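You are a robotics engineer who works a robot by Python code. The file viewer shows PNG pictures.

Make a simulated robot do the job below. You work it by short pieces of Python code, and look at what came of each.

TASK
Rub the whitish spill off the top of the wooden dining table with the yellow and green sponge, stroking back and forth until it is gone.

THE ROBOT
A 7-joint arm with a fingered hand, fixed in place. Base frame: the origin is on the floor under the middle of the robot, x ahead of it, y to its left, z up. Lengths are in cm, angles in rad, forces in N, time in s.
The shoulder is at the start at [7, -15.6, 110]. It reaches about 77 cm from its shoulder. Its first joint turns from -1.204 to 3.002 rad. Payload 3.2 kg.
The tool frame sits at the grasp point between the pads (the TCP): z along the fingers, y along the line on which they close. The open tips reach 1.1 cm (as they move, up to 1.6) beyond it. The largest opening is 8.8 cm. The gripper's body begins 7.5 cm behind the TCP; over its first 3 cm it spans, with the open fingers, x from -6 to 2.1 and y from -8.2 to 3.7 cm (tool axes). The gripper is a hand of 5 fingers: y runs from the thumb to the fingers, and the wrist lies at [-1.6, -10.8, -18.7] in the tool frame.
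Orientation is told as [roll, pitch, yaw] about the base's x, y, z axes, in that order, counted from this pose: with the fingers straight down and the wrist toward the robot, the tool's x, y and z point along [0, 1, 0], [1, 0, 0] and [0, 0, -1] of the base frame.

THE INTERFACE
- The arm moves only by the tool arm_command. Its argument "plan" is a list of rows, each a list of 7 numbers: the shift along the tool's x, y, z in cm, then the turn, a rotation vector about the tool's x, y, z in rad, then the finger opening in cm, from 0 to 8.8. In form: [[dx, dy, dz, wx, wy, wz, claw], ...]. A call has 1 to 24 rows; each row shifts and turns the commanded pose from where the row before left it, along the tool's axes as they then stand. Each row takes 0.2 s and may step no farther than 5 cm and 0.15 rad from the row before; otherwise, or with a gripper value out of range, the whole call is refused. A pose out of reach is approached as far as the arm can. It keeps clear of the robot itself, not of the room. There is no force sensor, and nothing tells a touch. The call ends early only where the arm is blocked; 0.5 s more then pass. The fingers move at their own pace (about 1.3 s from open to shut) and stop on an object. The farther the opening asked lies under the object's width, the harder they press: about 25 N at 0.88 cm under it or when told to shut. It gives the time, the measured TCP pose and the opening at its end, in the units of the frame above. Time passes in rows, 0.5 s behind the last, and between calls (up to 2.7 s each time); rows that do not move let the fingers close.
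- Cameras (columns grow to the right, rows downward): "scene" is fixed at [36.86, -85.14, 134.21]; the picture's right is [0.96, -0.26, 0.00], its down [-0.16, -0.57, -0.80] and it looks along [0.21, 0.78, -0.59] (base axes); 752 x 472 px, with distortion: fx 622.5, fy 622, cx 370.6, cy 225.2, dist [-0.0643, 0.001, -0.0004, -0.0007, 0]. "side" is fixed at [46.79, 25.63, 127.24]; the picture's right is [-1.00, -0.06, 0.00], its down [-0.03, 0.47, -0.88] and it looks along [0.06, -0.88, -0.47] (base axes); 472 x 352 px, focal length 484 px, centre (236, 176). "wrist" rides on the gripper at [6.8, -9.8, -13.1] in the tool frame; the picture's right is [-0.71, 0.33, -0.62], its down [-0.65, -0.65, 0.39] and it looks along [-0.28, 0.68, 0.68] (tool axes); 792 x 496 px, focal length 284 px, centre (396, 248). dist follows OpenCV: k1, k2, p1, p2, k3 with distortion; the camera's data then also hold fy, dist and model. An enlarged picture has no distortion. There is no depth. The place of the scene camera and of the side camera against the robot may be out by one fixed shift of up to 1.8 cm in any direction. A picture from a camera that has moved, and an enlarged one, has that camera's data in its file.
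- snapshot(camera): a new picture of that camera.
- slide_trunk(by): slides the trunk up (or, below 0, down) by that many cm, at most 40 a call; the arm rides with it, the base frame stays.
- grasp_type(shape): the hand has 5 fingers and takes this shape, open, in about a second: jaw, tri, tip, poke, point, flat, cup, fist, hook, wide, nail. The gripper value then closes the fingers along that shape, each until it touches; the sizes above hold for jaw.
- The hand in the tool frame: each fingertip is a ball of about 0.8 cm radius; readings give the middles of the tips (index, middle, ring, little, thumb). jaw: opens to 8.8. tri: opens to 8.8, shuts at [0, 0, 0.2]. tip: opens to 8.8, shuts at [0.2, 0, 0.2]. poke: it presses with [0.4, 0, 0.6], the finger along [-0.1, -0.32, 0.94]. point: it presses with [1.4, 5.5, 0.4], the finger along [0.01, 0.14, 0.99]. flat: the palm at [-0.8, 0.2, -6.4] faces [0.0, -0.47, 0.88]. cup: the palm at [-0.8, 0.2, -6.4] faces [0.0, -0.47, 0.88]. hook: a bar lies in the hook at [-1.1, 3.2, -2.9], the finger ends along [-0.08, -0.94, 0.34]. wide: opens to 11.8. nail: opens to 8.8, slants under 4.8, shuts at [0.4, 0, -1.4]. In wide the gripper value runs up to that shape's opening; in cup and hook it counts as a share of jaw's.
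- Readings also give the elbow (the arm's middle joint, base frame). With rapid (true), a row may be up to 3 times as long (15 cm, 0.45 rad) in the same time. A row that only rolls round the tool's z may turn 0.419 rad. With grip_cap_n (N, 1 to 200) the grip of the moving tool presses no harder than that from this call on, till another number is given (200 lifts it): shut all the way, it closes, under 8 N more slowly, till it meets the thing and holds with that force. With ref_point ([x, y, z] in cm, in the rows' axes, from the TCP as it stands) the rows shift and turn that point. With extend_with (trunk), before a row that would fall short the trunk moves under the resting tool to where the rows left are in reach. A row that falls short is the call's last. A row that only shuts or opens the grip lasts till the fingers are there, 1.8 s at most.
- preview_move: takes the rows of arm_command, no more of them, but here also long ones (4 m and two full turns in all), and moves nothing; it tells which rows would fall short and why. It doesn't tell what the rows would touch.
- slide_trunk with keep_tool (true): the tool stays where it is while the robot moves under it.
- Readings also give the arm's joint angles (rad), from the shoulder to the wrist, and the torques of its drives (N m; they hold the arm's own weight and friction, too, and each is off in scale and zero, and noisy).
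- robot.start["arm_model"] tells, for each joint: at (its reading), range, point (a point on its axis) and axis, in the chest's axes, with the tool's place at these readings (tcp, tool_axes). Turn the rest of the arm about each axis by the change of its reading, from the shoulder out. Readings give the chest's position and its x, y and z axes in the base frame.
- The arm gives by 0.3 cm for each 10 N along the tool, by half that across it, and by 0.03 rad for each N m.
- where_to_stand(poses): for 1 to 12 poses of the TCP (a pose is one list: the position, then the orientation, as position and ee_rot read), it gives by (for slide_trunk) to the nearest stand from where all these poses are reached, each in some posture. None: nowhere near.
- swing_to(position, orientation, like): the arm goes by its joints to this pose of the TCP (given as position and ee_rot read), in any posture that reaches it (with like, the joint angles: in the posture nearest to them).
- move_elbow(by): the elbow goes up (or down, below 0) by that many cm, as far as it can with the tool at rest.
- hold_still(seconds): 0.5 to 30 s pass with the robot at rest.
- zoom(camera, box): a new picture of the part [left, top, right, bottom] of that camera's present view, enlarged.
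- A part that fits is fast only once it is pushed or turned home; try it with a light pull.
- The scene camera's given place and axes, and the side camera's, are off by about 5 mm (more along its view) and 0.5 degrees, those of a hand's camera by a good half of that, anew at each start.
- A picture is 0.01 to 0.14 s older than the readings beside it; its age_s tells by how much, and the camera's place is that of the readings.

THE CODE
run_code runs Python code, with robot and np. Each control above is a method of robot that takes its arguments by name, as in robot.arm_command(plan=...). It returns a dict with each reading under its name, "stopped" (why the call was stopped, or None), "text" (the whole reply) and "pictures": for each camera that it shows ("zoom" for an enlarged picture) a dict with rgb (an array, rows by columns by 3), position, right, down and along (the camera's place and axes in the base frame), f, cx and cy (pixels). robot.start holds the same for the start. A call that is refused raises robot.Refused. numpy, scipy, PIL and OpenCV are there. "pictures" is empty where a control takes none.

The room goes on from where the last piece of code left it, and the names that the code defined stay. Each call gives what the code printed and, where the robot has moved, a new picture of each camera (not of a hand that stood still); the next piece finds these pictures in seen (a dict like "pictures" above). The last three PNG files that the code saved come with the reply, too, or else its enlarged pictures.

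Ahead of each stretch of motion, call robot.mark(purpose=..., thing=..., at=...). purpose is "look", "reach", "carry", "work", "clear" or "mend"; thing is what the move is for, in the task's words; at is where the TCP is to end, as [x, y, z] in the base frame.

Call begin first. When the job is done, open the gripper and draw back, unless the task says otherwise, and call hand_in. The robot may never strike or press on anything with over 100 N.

Request:
begin()

```text
The code runs in /workdir/runs/start0.
clock: 0.0
position: [31.62, -44.32, 96.58]
ee_rot: [0.0, 0.0, -0.001]
finger_gap: 8.8
shape: jaw
fingertips: [[0.86, 4.99, -0.09], [-1.03, 5.23, 0.34], [-2.85, 5.15, -0.15], [-4.58, 4.76, -1.97], [-0.01, -5.21, 0.18]]
joint angles: [2.621, 0.058, -1.265, 2.053, -1.806, 1.107, 1.148]
joint torques: [6.5, -5.43, -2.99, -4.35, 0.63, 0.39, 0.05]
elbow: [19.96, -19.7, 130.57]
trunk travel left (down, up): [-72.5, 11.5]
chest position: [0.05, -0.22, 109.96]
chest axes: [[1.0, -0.0004, -0.0002], [0.0004, 1.0, 0.0016], [0.0002, -0.0016, 1.0]]
at 0 s; pictures: scene, wrist, side
```

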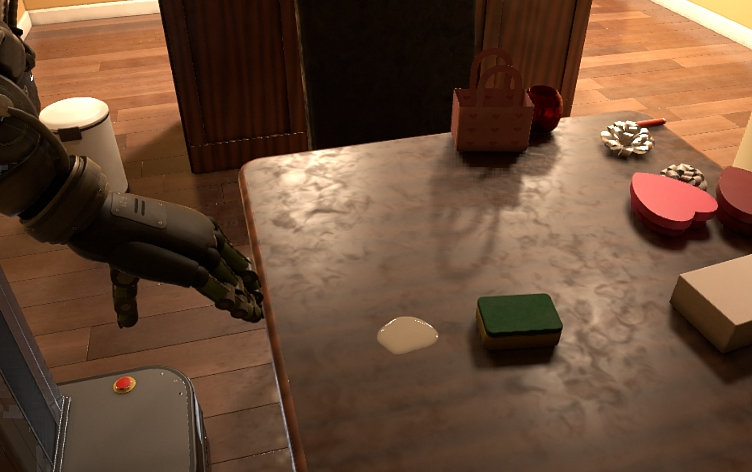

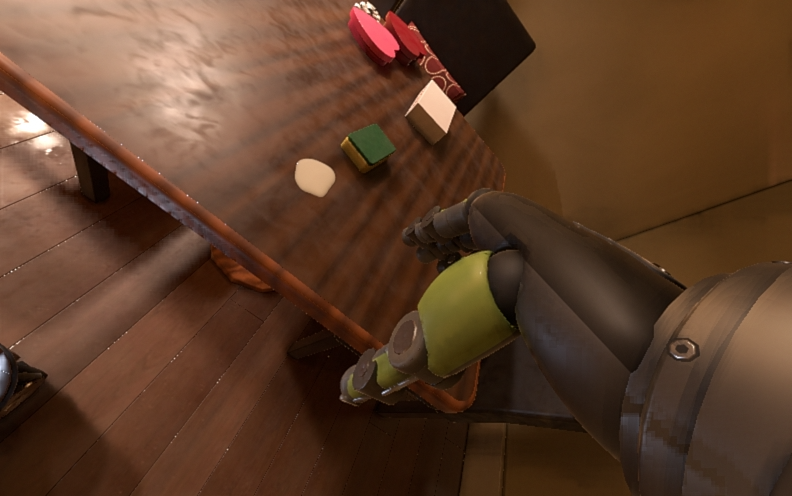

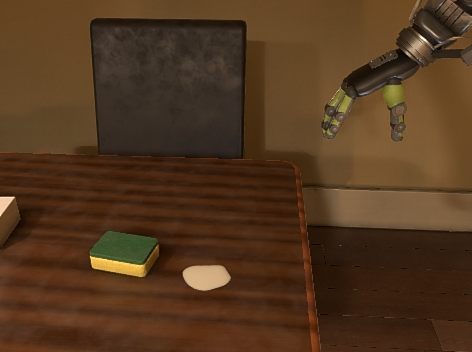

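```python
import json
print({k:v for k,v in robot.start.items() if k not in('pictures','text')})
for c,p in robot.start['pictures'].items():
    print(c,{k:v for k,v in p.items() if k!='rgb'})
z1=robot.zoom(camera='scene',box=[360,260,580,398])
z2=robot.zoom(camera='side',box=[80,200,240,320])
z3=robot.zoom(camera='wrist',box=[270,110,420,204])
for z in (z1,z2,z3):
    p=z['pictures']['zoom'];print({k:(v if k!='rgb' else v.shape) for k,v in p.items()})
```

```text
{'stopped': None, 'clock': 0.0, 'position': [31.62, -44.32, 96.58], 'ee_rot': [0.0, 0.0, -0.001], 'finger_gap': 8.8, 'shape': 'jaw', 'fingertips': [[0.86, 4.99, -0.09], [-1.03, 5.23, 0.34], [-2.85, 5.15, -0.15], [-4.58, 4.76, -1.97], [-0.01, -5.21, 0.18]], 'joint angles': [2.621, 0.058, -1.265, 2.053, -1.806, 1.107, 1.148], 'joint torques': [6.5, -5.43, -2.99, -4.35, 0.63, 0.39, 0.05], 'elbow': [19.96, -19.7, 130.57], 'trunk travel left (down, up)': [-72.5, 11.5], 'chest position': [0.05, -0.22, 109.96], 'chest axes': [[1.0, -0.0004, -0.0002], [0.0004, 1.0, 0.0016], [0.0002, -0.0016, 1.0]], 'arm_model': {'at': [2.62166, 0.05777, -1.26554, 2.05321, -1.80624, 1.10671, 1.1479], 'range': [[-1.15192, 2.96706], [-0.40143, 2.56563], [-2.56563, 2.56563], [0.03491, 2.51327], [-2.86234, 2.86234], [-2.00713, 2.00713], [-3.00197, 3.00197]], 'point': [[6.98, -8.83, 0.04], [6.98, -15.39, 0.05], [10.67, -15.81, 6.51], [19.96, -19.47, 21.04], [21.27, -28.77, 17.37], [20.8, -45.58, 5.54], [24.11, -45.6, 1.15]], 'axis': [[0.0, -1.0, 0.0016], [0.8679, -0.0008, -0.4967], [0.4959, -0.0563, 0.8666], [0.8364, 0.2994, -0.4591], [-0.0231, -0.8176, -0.5753], [0.7277, -0.4083, 0.5511], [0.6027, -0.0031, -0.798]], 'slides': [False, False, False, False, False, False, False], 'tcp': [31.59, -44.04, -13.14], 'tool_axes': [[0.0, 1.0, -0.0038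], [1.0, 0.0, 0.0011], [0.0011, -0.0038, -1.0]]}}
scene {'position': array([ 36.86, -85.14, 134.21]), 'right': array([ 0.9647, -0.2633,  0.    ]), 'down': array([-0.1563, -0.5726, -0.8048]), 'along': array([ 0.2119,  0.7764, -0.5936]), 'f': 622.5, 'cx': 370.6, 'cy': 225.2, 'fy': 622.0, 'dist': array([-0.0643,  0.001 , -0.0004, -0.0007,  0.    ]), 'model': 'radial', 'age_s': 0.109}
wrist {'position': array([ 21.78, -37.64, 109.74]), 'right': array([ 0.3315, -0.7073,  0.6243]), 'down': array([-0.6536, -0.6495, -0.3886]), 'along': array([ 0.6804, -0.2793, -0.6776]), 'f': 283.8, 'cx': 396.0, 'cy': 248.0, 'age_s': 0.084}
side {'position': array([ 46.79,  25.63, 127.24]), 'right': array([-0.998 , -0.0627,  0.    ]), 'down': array([-0.0293,  0.4666, -0.884 ]), 'along': array([ 0.0554, -0.8823, -0.4675]), 'f': 483.6, 'cx': 236.0, 'cy': 176.0, 'age_s': 0.101}
{'position': array([ 36.86, -85.14, 134.21]), 'right': array([ 0.9647, -0.2633,  0.    ]), 'down': array([-0.1563, -0.5726, -0.8048]), 'along': array([ 0.2119,  0.7764, -0.5936]), 'f': 2089.6, 'cx': 37.4, 'cy': -117.0, 'age_s': 0.109, 'rgb': (472, 752, 3)}
{'position': array([ 46.79,  25.63, 127.24]), 'right': array([-0.998 , -0.0627,  0.    ]), 'down': array([-0.0293,  0.4666, -0.884 ]), 'along': array([ 0.0554, -0.8823, -0.4675]), 'f': 1418.4, 'cx': 458.9, 'cy': -70.4, 'age_s': 0.101, 'rgb': (352, 472, 3)}
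{'position': array([ 21.78, -37.64, 109.74]), 'right': array([ 0.3315, -0.7073,  0.6243]), 'down': array([-0.6536, -0.6495, -0.3886]), 'along': array([ 0.6804, -0.2793, -0.6776]), 'f': 1497.4, 'cx': 665.1, 'cy': 728.2, 'age_s': 0.084, 'rgb': (496, 792, 3)}
at 0 s; pictures: 002_zoom.png, 003_zoom.png, 004_zoom.png
```

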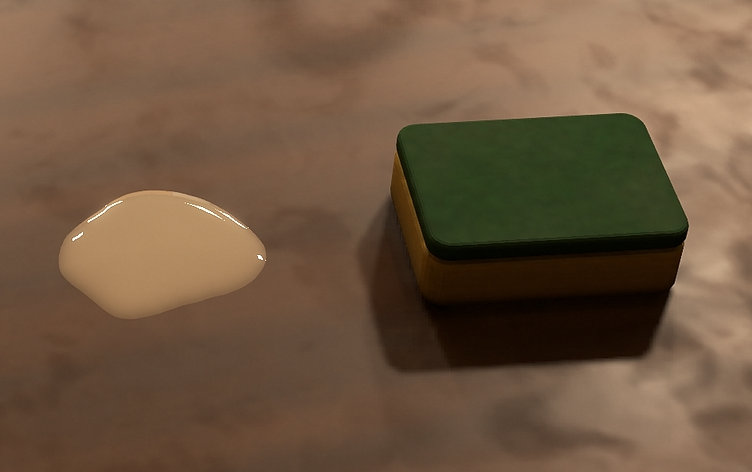

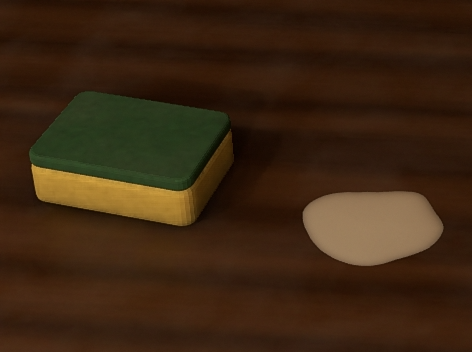

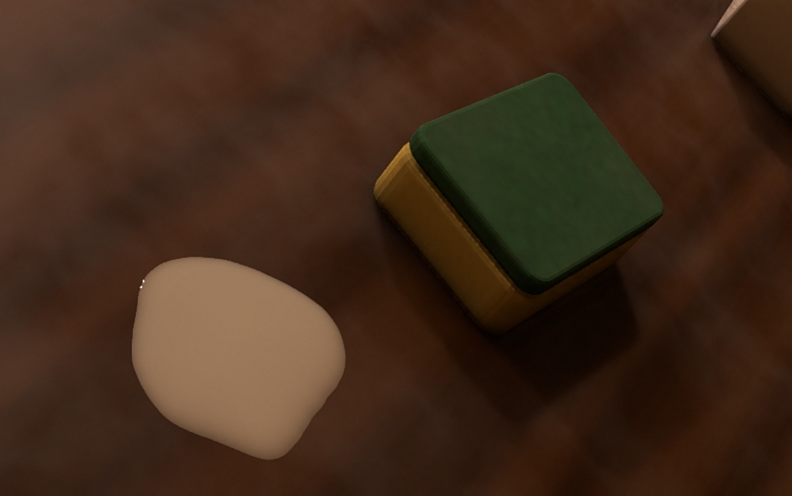

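```python
import cv2
from PIL import Image
Z={'scene':z1['pictures']['zoom'],'side':z2['pictures']['zoom'],'wrist':z3['pictures']['zoom']}
def ray(p,u,v):
    if 'dist' in p and p.get('dist') is not None:
        K=np.array([[p['f'],0,p['cx']],[0,p.get('fy',p['f']),p['cy']],[0,0,1]])
        x,y=cv2.undistortPoints(np.array([[[u,v]]],float),K,np.array(p['dist'],float))[0,0]
    else:
        x=(u-p['cx'])/p['f'];y=(v-p['cy'])/p['f']
    d=np.array(p['along'])+x*np.array(p['right'])+y*np.array(p['down'])
    return np.array(p['position'],float),d/np.linalg.norm(d)
def tri(rs):
    A=np.zeros((3,3));b=np.zeros(3)
    for o,d in rs:
        M=np.eye(3)-np.outer(d,d);A+=M;b+=M@o
    X=np.linalg.solve(A,b)
    return X,[round(float(np.linalg.norm(np.cross(X-o,d))),2) for o,d in rs]
def onz(p,u,v,z):
    o,d=ray(p,u,v);return o+d*(z-o[2])/d[2]
def proj(p,X):
    X=np.array(X,float)-p['position'];x=X@p['right']/(X@p['along']);y=X@p['down']/(X@p['along'])
    if p.get('dist') is not None:
        r2=x*x+y*y;k=p['dist'];s=1+k[0]*r2+k[1]*r2*r2
        x,y=x*s+2*k[2]*x*y+k[3]*(r2+2*x*x),y*s+k[2]*(r2+2*y*y)+2*k[3]*x*y
    return np.array([p['cx']+p['f']*x,p['cy']+p.get('fy',p['f'])*y])
C={'+y-x':dict(scene=(395,126),side=(187,182),wrist=(409,131)),
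'+y+x':dict(scene=(638,111),side=(25,154),wrist=(557,68)),
'-y+x':dict(scene=(693,232),side=(83,89),wrist=(667,206)),
'-y-x':dict(scene=(431,248),side=(233,113),wrist=(539,287))}
for k,c in C.items():
    print(k,tri([ray(Z[n],*c[n]) for n in c]))
    for pr in (('scene','side'),('scene','wrist'),('side','wrist')):
        print('    ',pr,tri([ray(Z[n],*c[n]) for n in pr]))
# spill masks
cen={}
cont={}
for n,seed in (('scene',(160,250)),('side',(370,225)),('wrist',(240,350))):
    im=Z[n]['rgb'].astype(float);g=cv2.GaussianBlur(im[...,1],(0,0),1.2)
    v=g[seed[1],seed[0]]
    th={'scene':0.86,'side':0.65,'wrist':0.7}[n]*v
    m=(g>th).astype(np.uint8);nl,lab=cv2.connectedComponents(m);m=(lab==lab[seed[1],seed[0]]).astype(np.uint8)
    cs,_=cv2.findContours(m,cv2.RETR_EXTERNAL,cv2.CHAIN_APPROX_NONE);cont[n]=cs[0][:,0]
    ys,xs=np.nonzero(m);cen[n]=(xs.mean(),ys.mean());print(n,cen[n],xs.min(),xs.max(),ys.min(),ys.max())
print(tri([ray(Z[n],*cen[n]) for n in cen]))
for pr in (('scene','side'),('scene','wrist'),('side','wrist')):
        print('    ',pr,tri([ray(Z[n],*cen[n]) for n in pr]))
```

```text
+y-x (array([ 64.71724607, -33.0223459 ,  80.08871239]), [0.36, 0.49, 0.77])
     ('scene', 'side') (array([ 64.86270393, -33.22677748,  80.53730128]), [0.02, 0.02])
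     ('scene', 'wrist') (array([ 65.19028316, -32.50932091,  79.28428866]), [0.41, 0.41])
     ('side', 'wrist') (array([ 64.52358298, -33.06096465,  80.01467278]), [0.62, 0.62])
+y+x (array([ 73.96744919, -34.7012416 ,  80.14634754]), [0.29, 0.56, 0.79])
     ('scene', 'side') (array([ 74.05843053, -34.91747578,  80.61808561]), [0.05, 0.05])
     ('scene', 'wrist') (array([ 74.51844911, -34.21156272,  79.3409299 ]), [0.38, 0.38])
     ('side', 'wrist') (array([ 73.80781845, -34.71586813,  80.08403339]), [0.67, 0.67])
-y+x (array([ 72.71242517, -40.91189589,  80.22229498]), [0.31, 0.53, 0.76])
     ('scene', 'side') (array([ 72.78358537, -41.15791357,  80.68337001]), [0.01, 0.01])
     ('scene', 'wrist') (array([ 73.29904539, -40.49690319,  79.40445747]), [0.35, 0.35])
     ('side', 'wrist') (array([ 72.48045889, -40.86008204,  80.21979787]), [0.63, 0.63])
-y-x (array([ 63.497642  , -39.21801034,  80.19976609]), [0.29, 0.5, 0.72])
     ('scene', 'side') (array([ 63.62415007, -39.39350527,  80.63577767]), [0.03, 0.03])
     ('scene', 'wrist') (array([ 63.82578129, -38.85434383,  79.51050794]), [0.38, 0.38])
     ('side', 'wrist') (array([ 63.3613647 , -39.26315546,  80.12472648]), [0.6, 0.6])
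scene (np.float64(159.86641382216604), np.float64(248.056348202998)) 64 264 191 307
side (np.float64(371.22218030931725), np.float64(225.76021627058972)) 303 441 192 264
wrist (np.float64(233.1907311305262), np.float64(351.33383695723575)) 133 342 258 453
(array([ 55.1522605 , -33.928711  ,  76.99826953]), [0.49, 0.42, 0.79])
     ('scene', 'side') (array([ 55.38196816, -34.05567725,  77.44306949]), [0.12, 0.12])
     ('scene', 'wrist') (array([ 55.50635285, -33.45101356,  76.17670688]), [0.52, 0.52])
     ('side', 'wrist') (array([ 54.9150321 , -34.02523762,  76.87993701]), [0.57, 0.57])
at 0 s; pictures: none, as the robot has not moved
```

```python
from scipy.spatial.transform import Rotation as Rot
from PIL import ImageDraw
R0=np.array([[0,1,0],[1,0,0],[0,0,-1]],float).T
def Rof(rpy): return Rot.from_euler('xyz',rpy).as_matrix()@R0
def tips(r): return np.array(r['position'])+np.array(r['fingertips'])@Rof(r['ee_rot']).T
T=tips(robot.start);print(T)
h1=robot.zoom(camera='scene',box=[90,230,290,356])['pictures']['zoom']
h2=robot.zoom(camera='side',box=[305,70,425,160])['pictures']['zoom']
def draw(p,pts,name,rad=0.8,gain=1.0,scale=2):
    im=Image.fromarray((255*(p['rgb']/255.)**(1/gain)).astype(np.uint8)).resize((p['rgb'].shape[1]*scale,p['rgb'].shape[0]*scale),Image.LANCZOS);d=ImageDraw.Draw(im)
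    for X in pts:
        u,v=proj(p,X)*scale;r=scale*p['f']*rad/((np.array(X)-p['position'])@p['along'])
        d.ellipse([u-r,v-r,u+r,v+r],outline=(0,255,255));print(name,np.round([u,v,r],1))
    im.save(name)
draw(h1,T,'a.png',gain=1.8);draw(h2,T,'b.png',gain=1.5)
draw(robot.start['pictures']['wrist'],T,'c.png',gain=1.5)
```

```text
[[ 36.6108575  -43.46499043  96.67      ]
 [ 36.84896739 -45.35522948  96.24      ]
 [ 36.76714743 -47.17514857  96.73      ]
 [ 36.37541762 -48.90475771  98.55      ]
 [ 26.40999261 -44.32479     96.4       ]]
a.png [1155.7  500.2   67.1]
a.png [1197.6  631.1   68.5]
a.png [1203.1  711.7   70.8]
a.png [1164.9  711.4   74.4]
a.png [259.8 730.9  70.5]
b.png [196.8 580.2  40.5]
b.png [172.9 561.2  39.5]
b.png [169.9 503.8  38.8]
b.png [188.1 390.8  38.5]
b.png [709.8 588.1  40.3]
c.png [816.2 473.1  22.1]
c.png [845.3 506.7  21.1]
c.png [886.  534.1  20.9]
c.png [951.9 554.4  22. ]
c.png [708.6 758.5  32.3]
at 0 s; pictures: a.png, b.png, c.png
```

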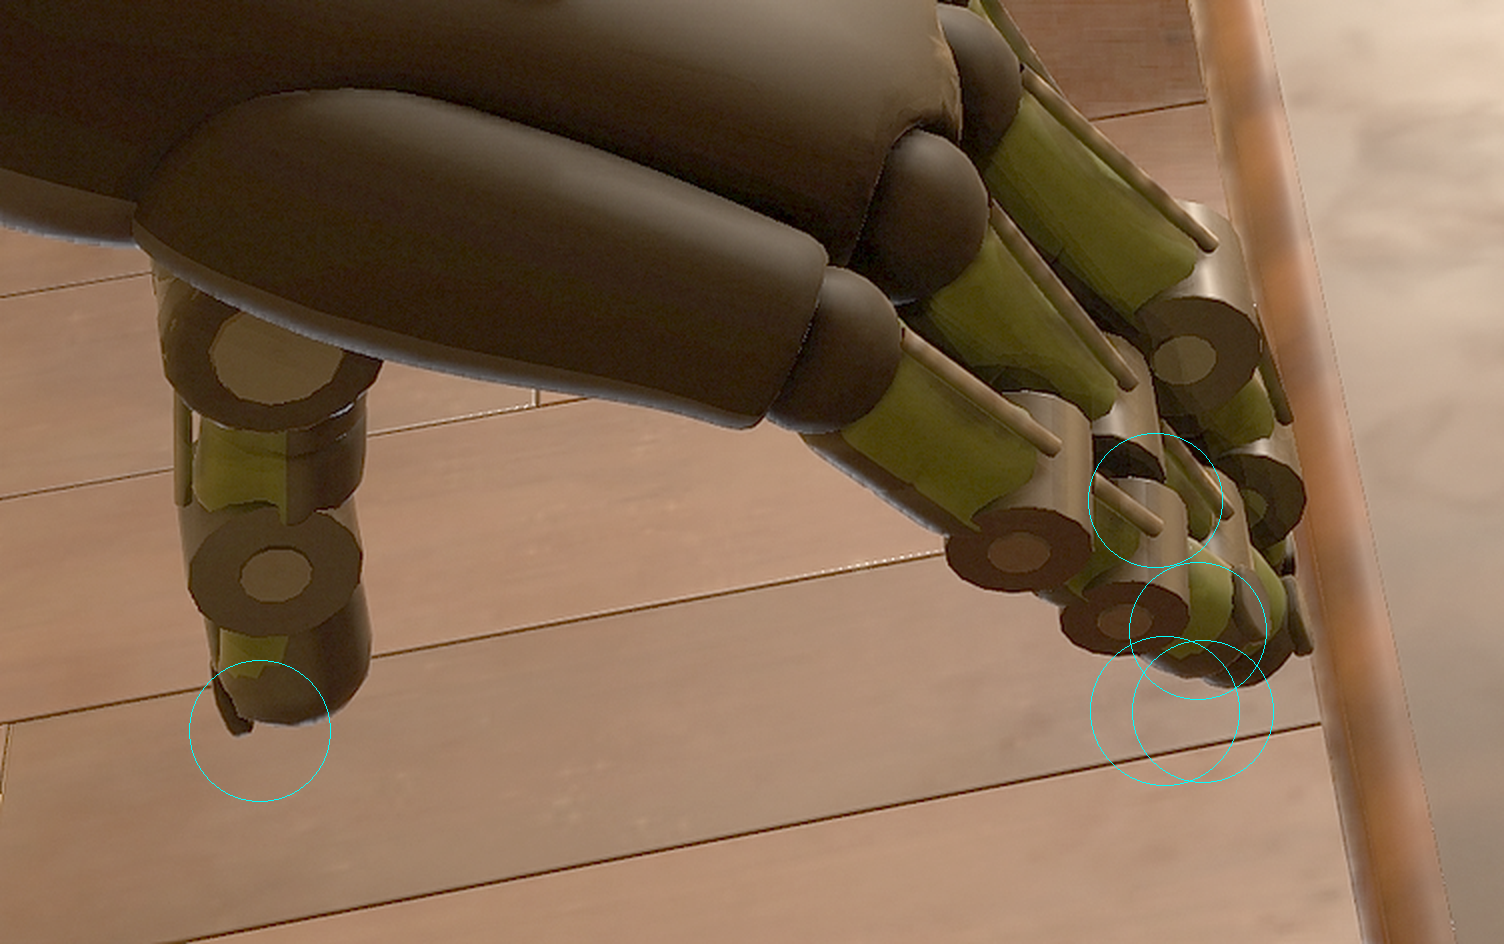

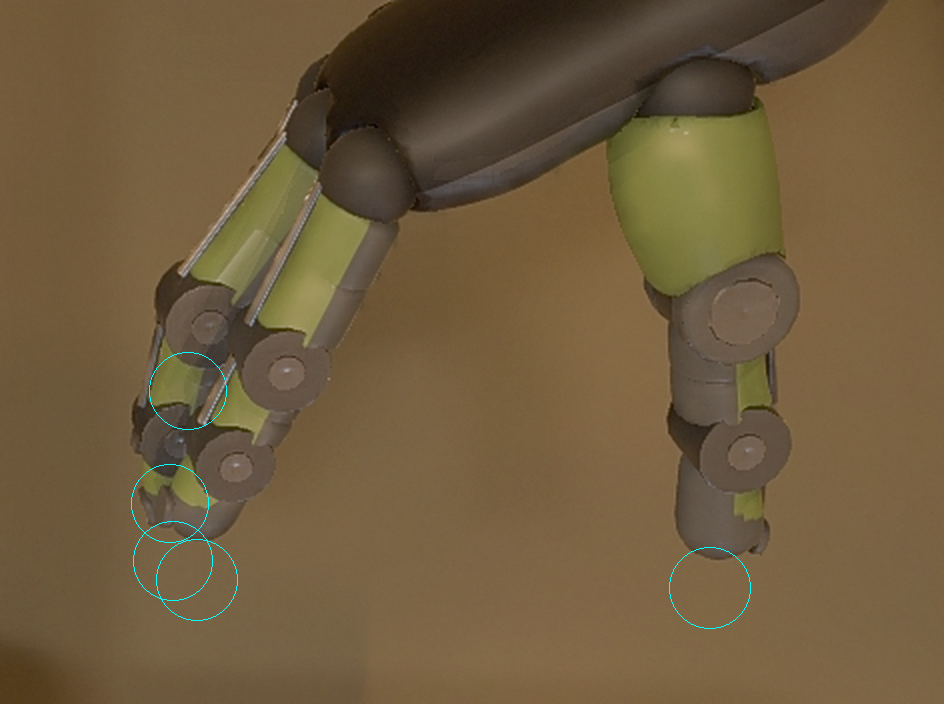

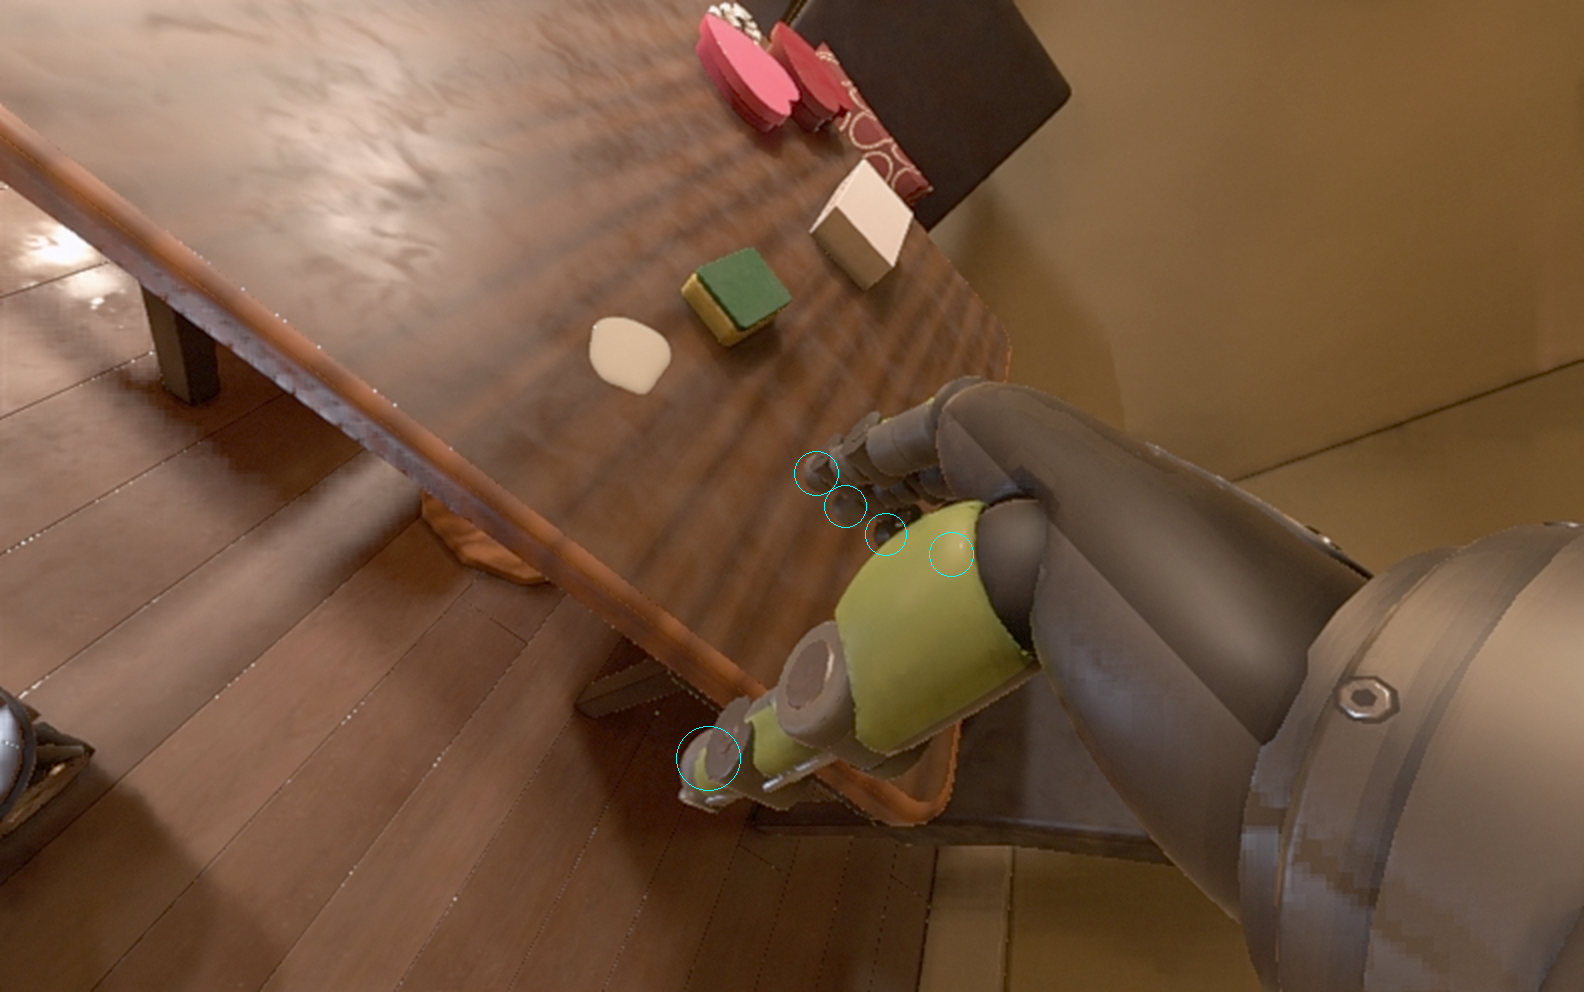

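```python
X,e=tri([ray(h1,290/2,652/2),ray(h2,718/2,515/2)]);print(X,e,X-T[4])
from scipy.optimize import least_squares
# obs: (camname, picture, point id or fixed xyz, uv, sigma px)
obs=[]
for k,c in C.items():
    for n in c: obs.append((n,Z[n],k,c[n],3))
# the spill centroid: do perspective-correct
def spillcen(n,z):
    P=np.array([onz(Z[n],u,v,z) for u,v in cont[n]]);M=cv2.moments(P[:,:2].astype(np.float32));return np.array([M['m10']/M['m00'],M['m01']/M['m00'],z]),P
for n in ('side','wrist'):
    obs.append((n,Z[n],'spill',proj(Z[n],spillcen(n,76)[0]),2))
obs.append(('scene',Z['scene'],'spill',(161,253),4))
obs+= [('scene',h1,T[4],(145,326),6),('side',h2,T[4],(359,257.5),3),('side',h2,T[0],(104,249),3)]
ids=list(C)+['spill']
def corr(p,n,x):
    i=['scene','side','wrist'].index(n);q=dict(p)
    t=x[3+6*i:6+6*i]+(x[:3] if n!='wrist' else 0);R=Rot.from_rotvec(x[6+6*i:9+6*i]).as_matrix()
    q['position']=np.array(p['position'])+t
    for k in('right','down','along'):q[k]=R@p[k]
    return q
def res(x):
    r=[];P=dict(zip(ids,x[21:].reshape(-1,3)))
    for n,p,k,uv,s in obs:
        r+=list((proj(corr(p,n,x),P[k] if isinstance(k,str) else k)-uv)/s)
    r+=list(x[:3]/1.0)
    for i,f in enumerate((1,1,0.55)):
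        r+=list(x[3+6*i:6+6*i]/(0.35*f))+list(x[6+6*i:9+6*i]/(0.006*f))
    zs=[P[k][2] for k in C];r+=list((zs-np.mean(zs))/0.03)
    return np.array(r)
x0=np.r_[np.zeros(21),np.array([[64.7,-33,80],[74,-34.7,80],[72.7,-41,80],[63.5,-39,80],[55,-34,77]]).ravel()]
s=least_squares(res,x0);xs=s.x;np.set_printoptions(precision=3,suppress=True)
print(s.cost,xs[:21]);print(xs[21:].reshape(-1,3));print(np.sqrt(np.diag(np.linalg.inv(s.jac.T@s.jac)))[21:].reshape(-1,3))
P=xs[21:].reshape(-1,3);print('centre',P[:4].mean(0),[ (np.linalg.norm(P[i]-P[(i+1)%4]),np.degrees(np.arctan2(*(P[(i+1)%4]-P[i])[1::-1]))) for i in range(4)])
for n in ('side','wrist'):
    Q=np.array([onz(corr(Z[n],n,xs),u,v,P[4,2]) for u,v in cont[n]]);print(n,Q.min(0),Q.max(0))
```

```text
[ 26.74245502 -44.49415388  97.79820885] [0.32, 0.32] [ 0.33246241 -0.16936389  1.39820885]
3.8573733877394027 [-0.272 -0.109 -1.005 -0.136 -0.118  0.111  0.001 -0.001  0.002  0.103
  0.105 -0.234  0.005  0.001  0.003 -0.018  0.007 -0.054  0.001  0.001
 -0.   ]
[[ 64.692 -32.752  79.138]
 [ 73.979 -34.427  79.144]
 [ 72.794 -40.672  79.147]
 [ 63.513 -38.996  79.146]
 [ 55.22  -33.777  75.904]]
[[0.222 0.207 0.219]
 [0.27  0.225 0.221]
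 [0.262 0.224 0.221]
 [0.215 0.204 0.219]
 [0.183 0.188 0.218]]
centre [ 68.744 -36.712  79.144] [(np.float64(9.437649817819095), np.float64(-10.224181991170093)), (np.float64(6.355849776747532), np.float64(-100.74357705714559)), (np.float64(9.431899861799728), np.float64(169.7662681708795)), (np.float64(6.354233596320143), np.float64(79.30812029233823))]
side [ 51.431 -36.649  75.904] [ 59.024 -30.621  75.904]
wrist [ 51.388 -36.636  75.904] [ 59.055 -30.573  75.904]
at 0 s; pictures: none, as the robot has not moved
```

```python
am=robot.start['arm_model'];q0=np.array(am['at']);PT=np.array(am['point']);AX=np.array(am['axis']);AX/=np.linalg.norm(AX,axis=1)[:,None];RG=np.array(am['range'])
TA=np.array(am['tool_axes']).T
def fk(q,chest=np.array([0.05,-0.22,109.96])):
    R=np.eye(3);t=np.zeros(3);pts=[]
    for i in range(7):
        pts.append(R@PT[i]+t+chest)
        Ri=Rot.from_rotvec(AX[i]*(q[i]-q0[i])).as_matrix()
        t=R@(PT[i]-Ri@PT[i])+t;R=R@Ri
    return R@np.array(am['tcp'])+t+chest,R@TA,np.array(pts)
for q4 in (0.035,0.2,0.4,0.6,0.8,1.0):
    q=q0.copy();q[3]=q4;p,R,pts=fk(q);print(q4,np.linalg.norm(pts[5]-pts[1]))
p,R,pts=fk(q0);print(p,R.T@(pts[5]-p))
SC=np.array([68.74,-36.71]);ang=np.radians(-10.4)
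def rpy(R): return Rot.from_matrix(R@R0.T).as_euler('xyz')
def Rg(yaw,ty=0,tx=0): return Rof([0,0,yaw])@Rot.from_rotvec([0,ty,0]).as_matrix()@Rot.from_rotvec([tx,0,0]).as_matrix()
W=np.array([-1.6,-10.8,-18.7])
for name,yaw in (('len',ang),('w-',ang-np.pi/2),('w+',ang+np.pi/2)):
    for ty in (-45,-30,-20,0,10,15,20,25,30):
        R=Rg(yaw,np.radians(ty));pos=np.r_[SC,77.8];w=pos+R@W
        r=robot.where_to_stand(poses=[list(pos)+list(rpy(R))])
        print(name,ty,w,round(np.linalg.norm(w[:2]-[7,-15.6]),1),r['text'][:200])
sc=corr(robot.start['pictures']['scene'],'scene',xs)
for uv in ((243,170),(272,330),(297,470),(672,302),(722,352),(455,150),(660,232)):print(uv,onz(sc,*uv,75.8))
```

```text
0.035 55.19123861650157
0.2 55.38972010684178
0.4 55.12996752620272
0.6 54.32464745145033
0.8 52.982046017258504
1.0 51.116010983433625
[ 31.64 -44.26  96.82] [ -1.611 -10.769 -18.686]
len -45 [ 60.3   -22.868  92.154] 53.8 by: None
len -30 [ 59.555 -26.927  94.795] 53.8 by: None
len -20 [ 59.001 -29.948  95.919] 53.9 by: None
len 0 [ 57.829 -36.334  96.5  ] 54.9 by: None
len 10 [ 57.247 -39.504  95.938] 55.6 by: None
len 15 [ 56.965 -41.041  95.449] 56.1 by: None
len 20 [ 56.691 -42.53   94.825] 56.5 by: None
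len 25 [ 56.429 -43.96   94.072] 57.0 by: None
len 30 [ 56.179 -45.32   93.195] 57.5 by: None
w- -45 [ 82.582 -28.27   92.154] 76.6 by: None
w- -30 [ 78.523 -27.525  94.795] 72.5 by: None
w- -20 [ 75.502 -26.971  95.919] 69.4 by: None
w- 0 [ 69.116 -25.799  96.5  ] 62.9 by: None
w- 10 [ 65.946 -25.217  95.938] 59.7 by: None
w- 15 [ 64.409 -24.935  95.449] 58.2 by: None
w- 20 [ 62.92  -24.661  94.825] 56.6 by: None
w- 25 [ 61.49  -24.399  94.072] 55.2 by: None
w- 30 [ 60.13  -24.149  93.195] 53.8 by: None
w+ -45 [ 54.898 -45.15   92.154] 56.3 by: None
w+ -30 [ 58.957 -45.895  94.795] 60.1 by: None
w+ -20 [ 61.978 -46.449  95.919] 63.0 by: None
w+ 0 [ 68.364 -47.621  96.5  ] 69.2 by: None
w+ 10 [ 71.534 -48.203  95.938] 72.3 by: None
w+ 15 [ 73.071 -48.485  95.449] 73.8 by: None
w+ 20 [ 74.56  -48.759  94.825] 75.3 by: None
w+ 25 [ 75.99  -49.021  94.072] 76.7 by: None
w+ 30 [ 77.35  -49.271  93.195] 78.0 by: None
(243, 170) [39.319 11.927 75.8  ]
(272, 330) [ 38.916 -28.413  75.8  ]
(297, 470) [ 38.594 -48.812  75.8  ]
(672, 302) [ 91.763 -37.555  75.8  ]
(722, 352) [ 92.215 -47.098  75.8  ]
(455, 150) [78.333  8.86  75.8  ]
(660, 232) [100.016 -23.431  75.8  ]
at 0 s; pictures: scene, wrist, side
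```

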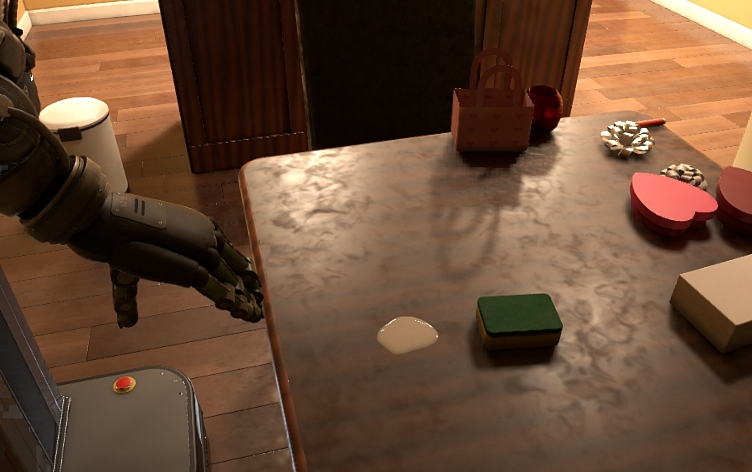

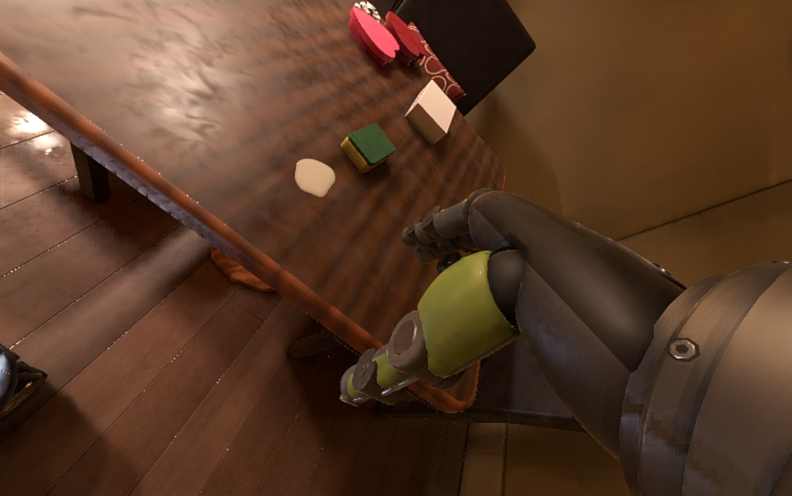

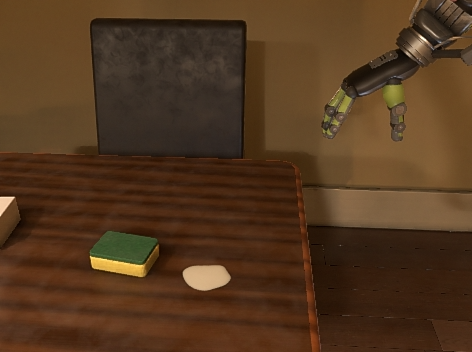

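```python
for name,yaw,ty,tx in (('len',ang,0,0),('w-',ang-np.pi/2,30,0),('w+',ang+np.pi/2,-45,0)):
    for back in (1,2,3,4,5,6,8):
        R=Rg(yaw,np.radians(ty),np.radians(tx));pos=np.r_[SC,77.8]-back*np.array([np.cos(ang),np.sin(ang),0]);w=pos+R@W
        r=robot.where_to_stand(poses=[list(pos)+list(rpy(R))])
        print(name,back,w,round(np.linalg.norm(w[:2]-[7,-15.6]),1),r['text'][:200])
Rc=Rof(robot.start['ee_rot']);pc=np.array(robot.start['position'])
R=Rg(ang);pos=np.r_[SC,77.8]
r=robot.preview_move(plan=[list(Rc.T@(pos-pc))+list(Rot.from_matrix(Rc.T@R).as_rotvec())+[8.8]]);print(r['text'])
```

```text
len 1 [ 56.845 -36.154  96.5  ] 53.9 by: None
len 2 [ 55.861 -35.973  96.5  ] 52.9 by: None
len 3 [ 54.878 -35.793  96.5  ] 52.0 by: -10.0
len 4 [ 53.894 -35.612  96.5  ] 51.0 by: -10.0
len 5 [ 52.911 -35.432  96.5  ] 50.0 by: -10.0
len 6 [ 51.927 -35.251  96.5  ] 49.0 by: -10.0
len 8 [ 49.96 -34.89  96.5 ] 47.1 by: -10.0
w- 1 [ 59.147 -23.969  93.195] 52.8 by: None
w- 2 [ 58.163 -23.788  93.195] 51.8 by: -10.0
w- 3 [ 57.18  -23.608  93.195] 50.8 by: -10.0
w- 4 [ 56.196 -23.427  93.195] 49.8 by: -10.0
w- 5 [ 55.212 -23.247  93.195] 48.8 by: -10.0
w- 6 [ 54.229 -23.066  93.195] 47.8 by: -10.0
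w- 8 [ 52.262 -22.705  93.195] 45.8 by: -10.0
w+ 1 [ 53.914 -44.969  92.154] 55.3 by: None
w+ 2 [ 52.93  -44.789  92.154] 54.4 by: None
w+ 3 [ 51.947 -44.608  92.154] 53.5 by: None
w+ 4 [ 50.963 -44.428  92.154] 52.6 by: None
w+ 5 [ 49.98  -44.247  92.154] 51.7 by: -20.0
w+ 6 [ 48.996 -44.067  92.154] 50.7 by: -20.0
w+ 8 [ 47.029 -43.706  92.154] 48.9 by: -20.0
would fall short: row 1 (row 1: the arm is stretched; short by 1.2 cm and 0.0 rad; the last pose is in reach with the trunk moved by -5.0 cm; with extend_with the robot looks for a place from which the rows are in reach)
fingertips at the last pose, as now bent (base frame): [[73.8, -36.6, 78.0], [73.7, -38.6, 77.6], [73.3, -40.3, 78.0], [72.5, -42.0, 79.9], [63.6, -35.7, 77.7]]
at 0 s; pictures: scene, wrist, side
```

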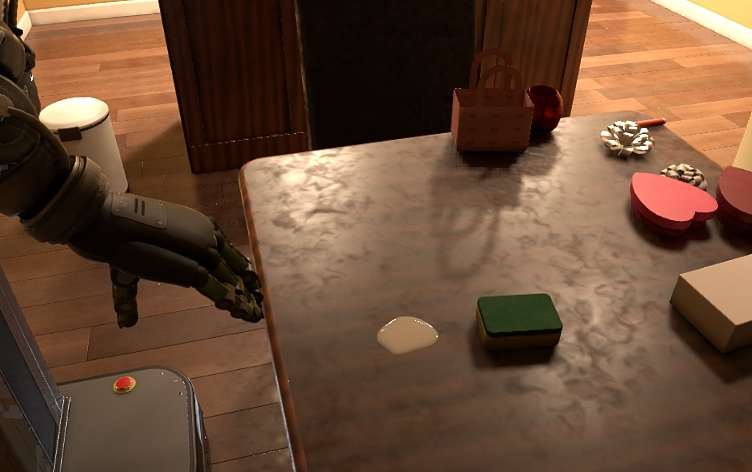

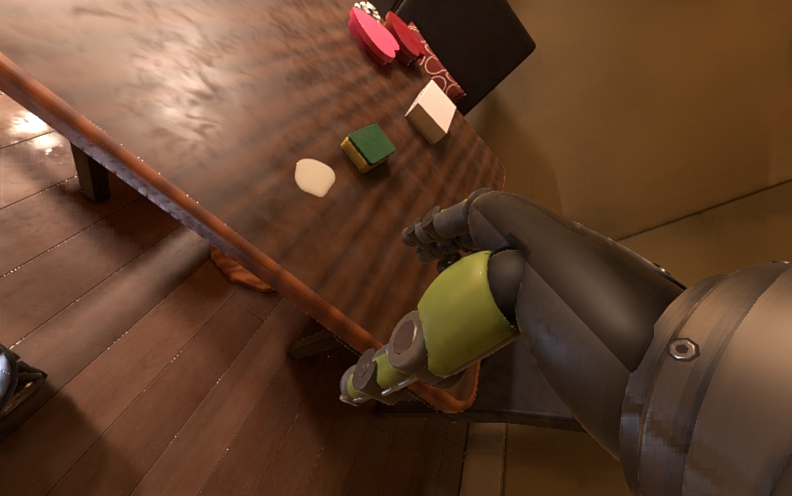

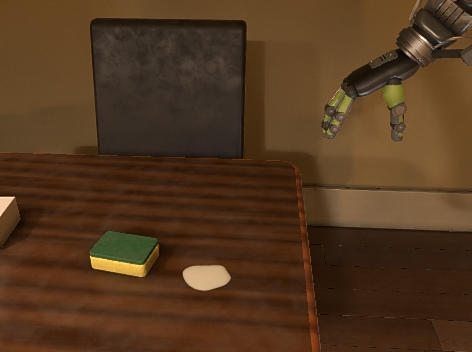

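```python
u=np.array([np.cos(ang),np.sin(ang),0]);v=np.array([-np.sin(ang),np.cos(ang),0])
for tx in (3,-3):
    R=Rg(ang,0,np.radians(tx));w=np.r_[SC,77.8]+0.6*v+R@W;print(tx,rpy(R),w,np.linalg.norm(w-[7,-15.6,99]))
robot.mark(purpose='reach',thing='yellow and green sponge',at=[68.8,-36.1,77.7])
r=robot.grasp_type(shape='wide');print(r['text'])
r=robot.slide_trunk(by=-11);print(r['text'])
```

```text
3 [ 0.     0.052 -0.182] [ 58.914 -35.923  97.04 ] 55.78486130192989
-3 [-0.    -0.052 -0.182] [ 56.989 -35.57   95.909] 53.91882157657231
clock: 0.9
position: [31.6, -44.5, 96.7]
ee_rot: [0.0, 0.0, -0.001]
finger_gap: 11.64
shape: wide
fingertips: [[0.9, 6.38, -0.99], [-1.02, 6.51, -0.47], [-2.79, 6.36, -0.79], [-4.84, 5.64, -2.72], [0.0, -6.79, -0.41]]
joint angles: [2.621, 0.058, -1.265, 2.051, -1.806, 1.108, 1.15]
joint torques: [6.61, -5.44, -2.99, -4.26, 0.66, 0.39, 0.05]
elbow: [19.96, -19.7, 130.57]
trunk travel left (down, up): [-72.5, 11.5]
chest position: [0.05, -0.22, 109.96]
chest axes: [[1.0, 0.0001, -0.0002], [-0.0001, 1.0, 0.0016], [0.0002, -0.0016, 1.0]]
clock: 2.9
position: [31.67, -44.32, 85.6]
ee_rot: [0.0, -0.002, -0.001]
finger_gap: 11.72
shape: wide
fingertips: [[0.88, 6.36, -1.08], [-1.0, 6.7, -0.6], [-2.79, 6.67, -1.03], [-4.88, 5.96, -2.96], [0.0, -6.79, -0.41]]
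joint angles: [2.625, 0.059, -1.264, 2.053, -1.81, 1.105, 1.15]
joint torques: [5.92, -5.02, -2.73, -4.14, 0.73, 0.3, -0.01]
elbow: [19.97, -19.73, 120.14]
trunk travel left (down, up): [-61.5, 22.5]
chest position: [-0.04, -0.16, 98.9]
chest axes: [[1.0, 0.0, -0.0001], [0.0, 1.0, 0.0016], [0.0001, -0.0016, 1.0]]
at 3 s; pictures: scene, wrist, side
```

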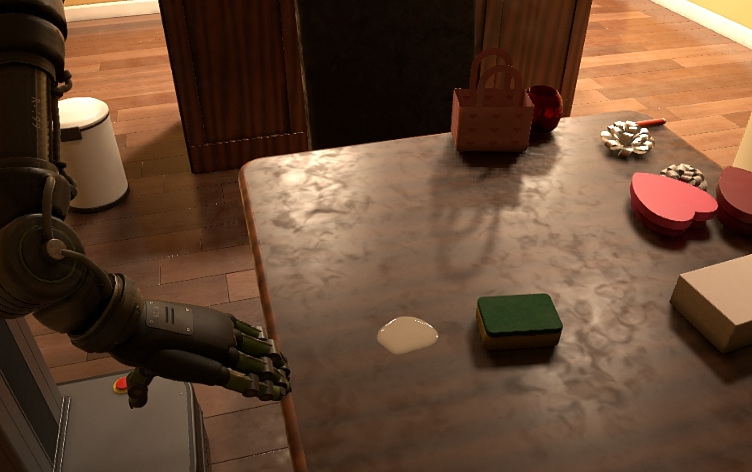

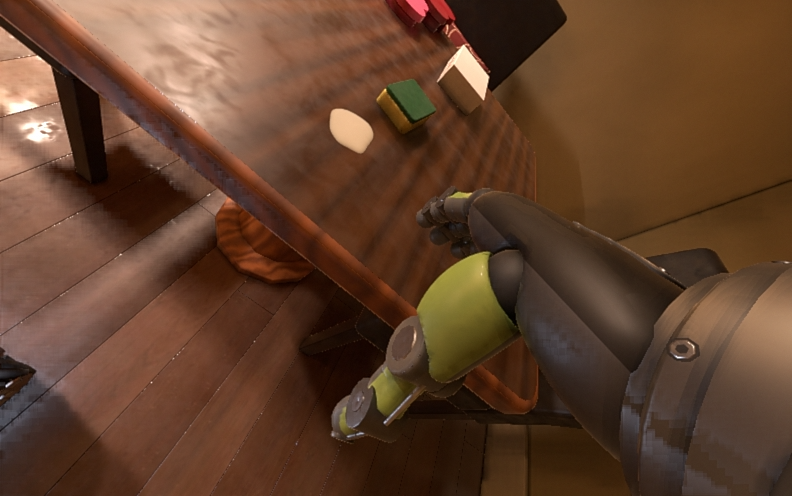

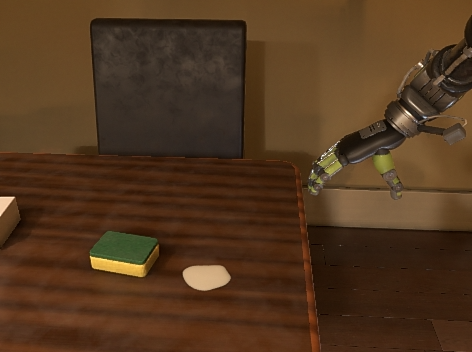

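```python
from scipy.spatial.transform import Slerp
log=[]
cmd={'p':np.array(r['position']),'R':Rof(r['ee_rot'])}
r_mid=r;seen_mid=dict(seen)
hz=[robot.zoom(camera='side',box=[295,125,415,215])['pictures']['zoom'],robot.zoom(camera='scene',box=[110,300,310,426])['pictures']['zoom']]
wz_mid=robot.zoom(camera='wrist',box=[310,70,460,164])['pictures']['zoom']
def rows_for(wps):
    p,R=cmd['p'].copy(),cmd['R'].copy();rows=[]
    for P_,R_,g in wps:
        rows.append([float(a) for a in list(R.T@(P_-p))+list(Rot.from_matrix(R.T@R_).as_rotvec())+[g]]);p,R=np.array(P_,float),R_
    return rows,p,R
def line(p0,R0_,p1,R1,n,g,ease=True):
    sl=Slerp([0,1],Rot.from_matrix([R0_,R1]));out=[]
    for i in range(1,n+1):
        t=i/n
        if ease:t=0.5*t+0.5*(0.5-0.5*np.cos(np.pi*t))
        out.append((np.array(p0)+(np.array(p1)-p0)*t,sl(min(t,1)).as_matrix(),g))
    return out
def go(wps,**kw):
    rows,p,R=rows_for(wps)
    r=robot.arm_command(plan=rows,**kw);cmd['p'],cmd['R']=p,R;log.append(r)
    print(r['text']);print('cmd',p,rpy(R),'err',np.array(r['position'])-p);return r
def prev(wps):
    t=robot.preview_move(plan=rows_for(wps)[0])['text'];print(t);return t
RG_=Rg(ang,0,np.radians(-3))
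hover=np.r_[SC,81.8]+0.6*v
wps=line(cmd['p'],cmd['R'],hover,RG_,11,11.8)
t=prev(wps+line(hover,RG_,hover-[0,0,4.6],RG_,3,11.8))
if 'fall short' not in t or 'no row' in t.lower() or 'none' in t.lower():
    r=go(wps)
```

```text
every row is in reach
fingertips at the last pose, as now bent (base frame): [[75.2, -36.3, 78.7], [75.1, -38.2, 78.2], [74.7, -39.9, 78.6], [73.5, -41.9, 80.5], [62.1, -34.8, 77.3]]
clock: 6.3
position: [68.95, -36.2, 81.61]
ee_rot: [0.004, -0.051, -0.18]
finger_gap: 11.72
shape: wide
fingertips: [[0.88, 6.36, -1.08], [-1.0, 6.7, -0.6], [-2.79, 6.67, -1.03], [-4.88, 5.96, -2.96], [0.0, -6.79, -0.41]]
joint angles: [1.803, 0.07, -1.002, 0.677, -1.78, 0.806, 2.506]
joint torques: [16.48, -1.39, -3.38, -3.47, 0.42, -0.62, 0.03]
elbow: [31.21, -19.46, 103.02]
joints allow a turn about the tool's z of: [0.349, -0.175]
trunk travel left (down, up): [-61.5, 22.5]
chest position: [0.16, -0.09, 98.95]
chest axes: [[1.0, 0.0, -0.0013], [0.0, 1.0, 0.0014], [0.0013, -0.0014, 1.0]]
cmd [ 68.848 -36.12   81.8  ] [ 0.    -0.052 -0.182] err [ 0.102 -0.08  -0.19 ]
at 6 s; pictures: scene, wrist, side, 061_zoom.png, 062_zoom.png, 063_zoom.png
```

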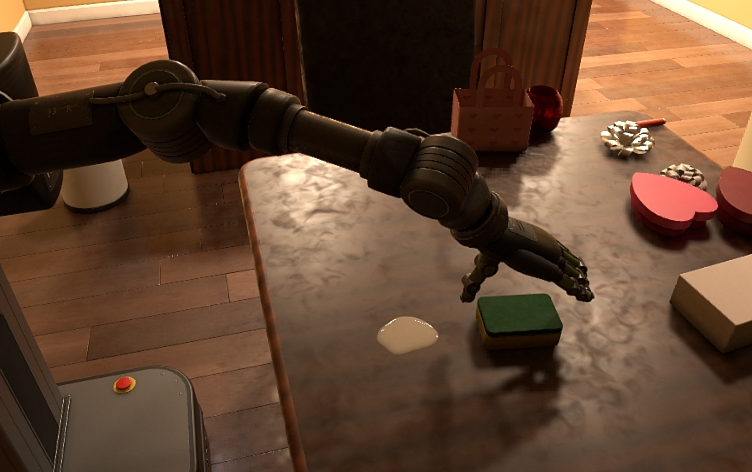

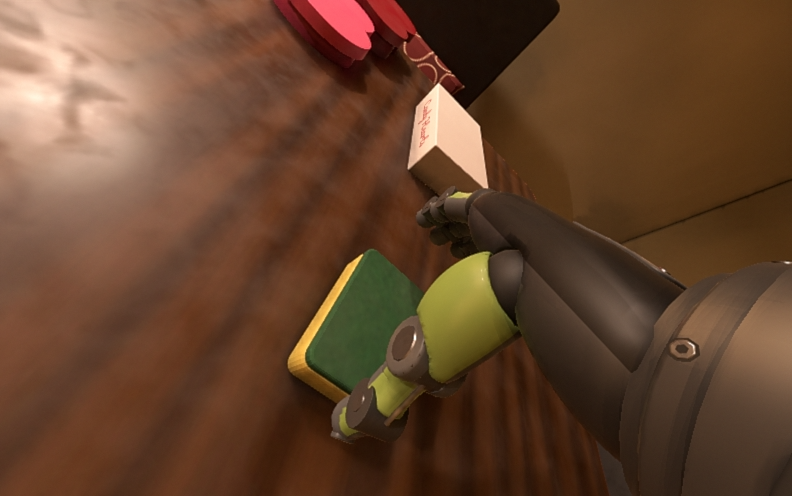

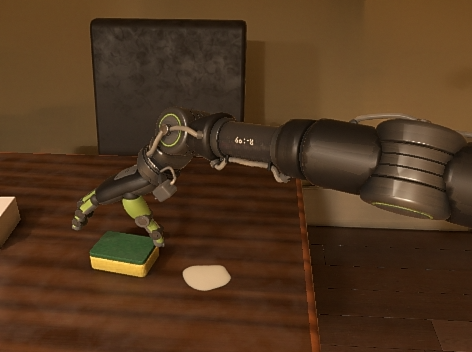

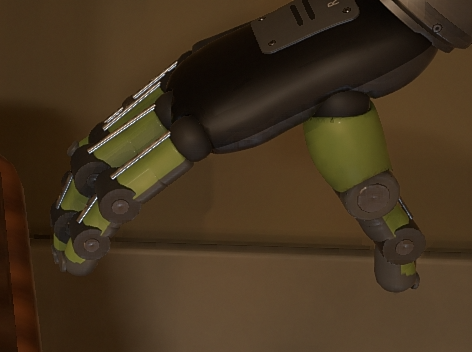

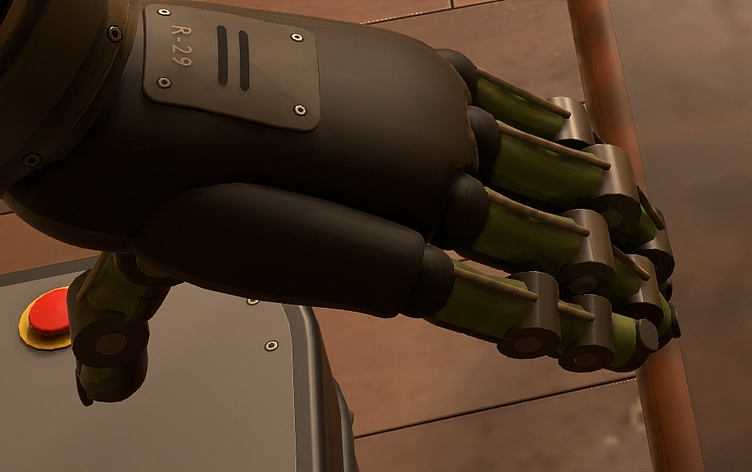

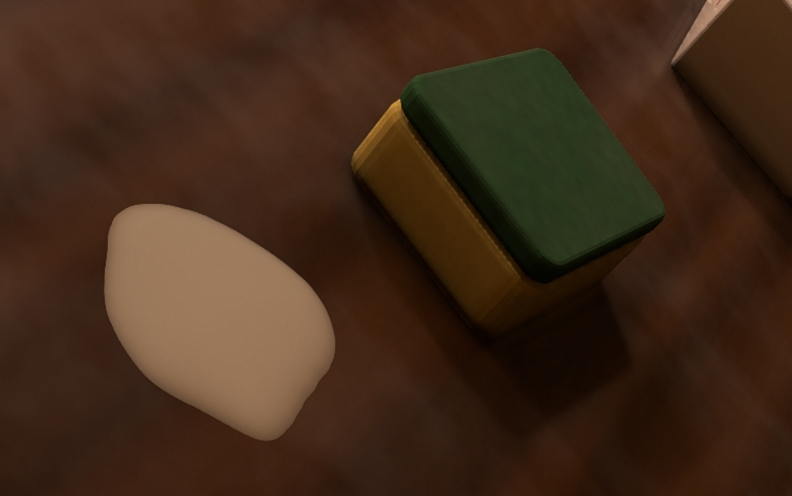

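```python
r_h=r;T=tips(r);print(T)
wz=robot.zoom(camera='wrist',box=[220,220,540,420])['pictures']['zoom']
sz=robot.zoom(camera='side',box=[60,180,200,285])['pictures']['zoom']
cz=robot.zoom(camera='scene',box=[440,245,620,358])['pictures']['zoom']
def overlay(p,name,polys=(),balls=(),gain=1.5,scale=2):
    im=Image.fromarray((255*(p['rgb']/255.)**(1/gain)).astype(np.uint8)).resize((p['rgb'].shape[1]*scale,p['rgb'].shape[0]*scale),Image.LANCZOS);d=ImageDraw.Draw(im)
    for pl in polys:
        uv=[tuple(proj(p,X)*scale) for X in pl];d.line(uv+uv[:1],fill=(255,0,255))
    for X in balls:
        a,b=proj(p,X)*scale;rr=scale*p['f']*0.8/((np.array(X)-p['position'])@p['along']);d.ellipse([a-rr,b-rr,a+rr,b+rr],outline=(0,255,255))
    im.save(name)
top=P[:4].copy();bot=top.copy();bot[:,2]=75.8
overlay(wz,'a.png',[top,bot],T);overlay(corr(sz,'side',xs),'b.png',[top,bot],T,scale=3);overlay(corr(cz,'scene',xs),'c.png',[top,bot],T)
```

```text
[[ 75.302 -36.466  83.016]
 [ 75.324 -38.379  82.547]
 [ 74.952 -40.132  82.968]
 [ 73.783 -42.052  84.85 ]
 [ 62.258 -34.984  81.673]]
at 6 s; pictures: a.png, b.png, c.png
```

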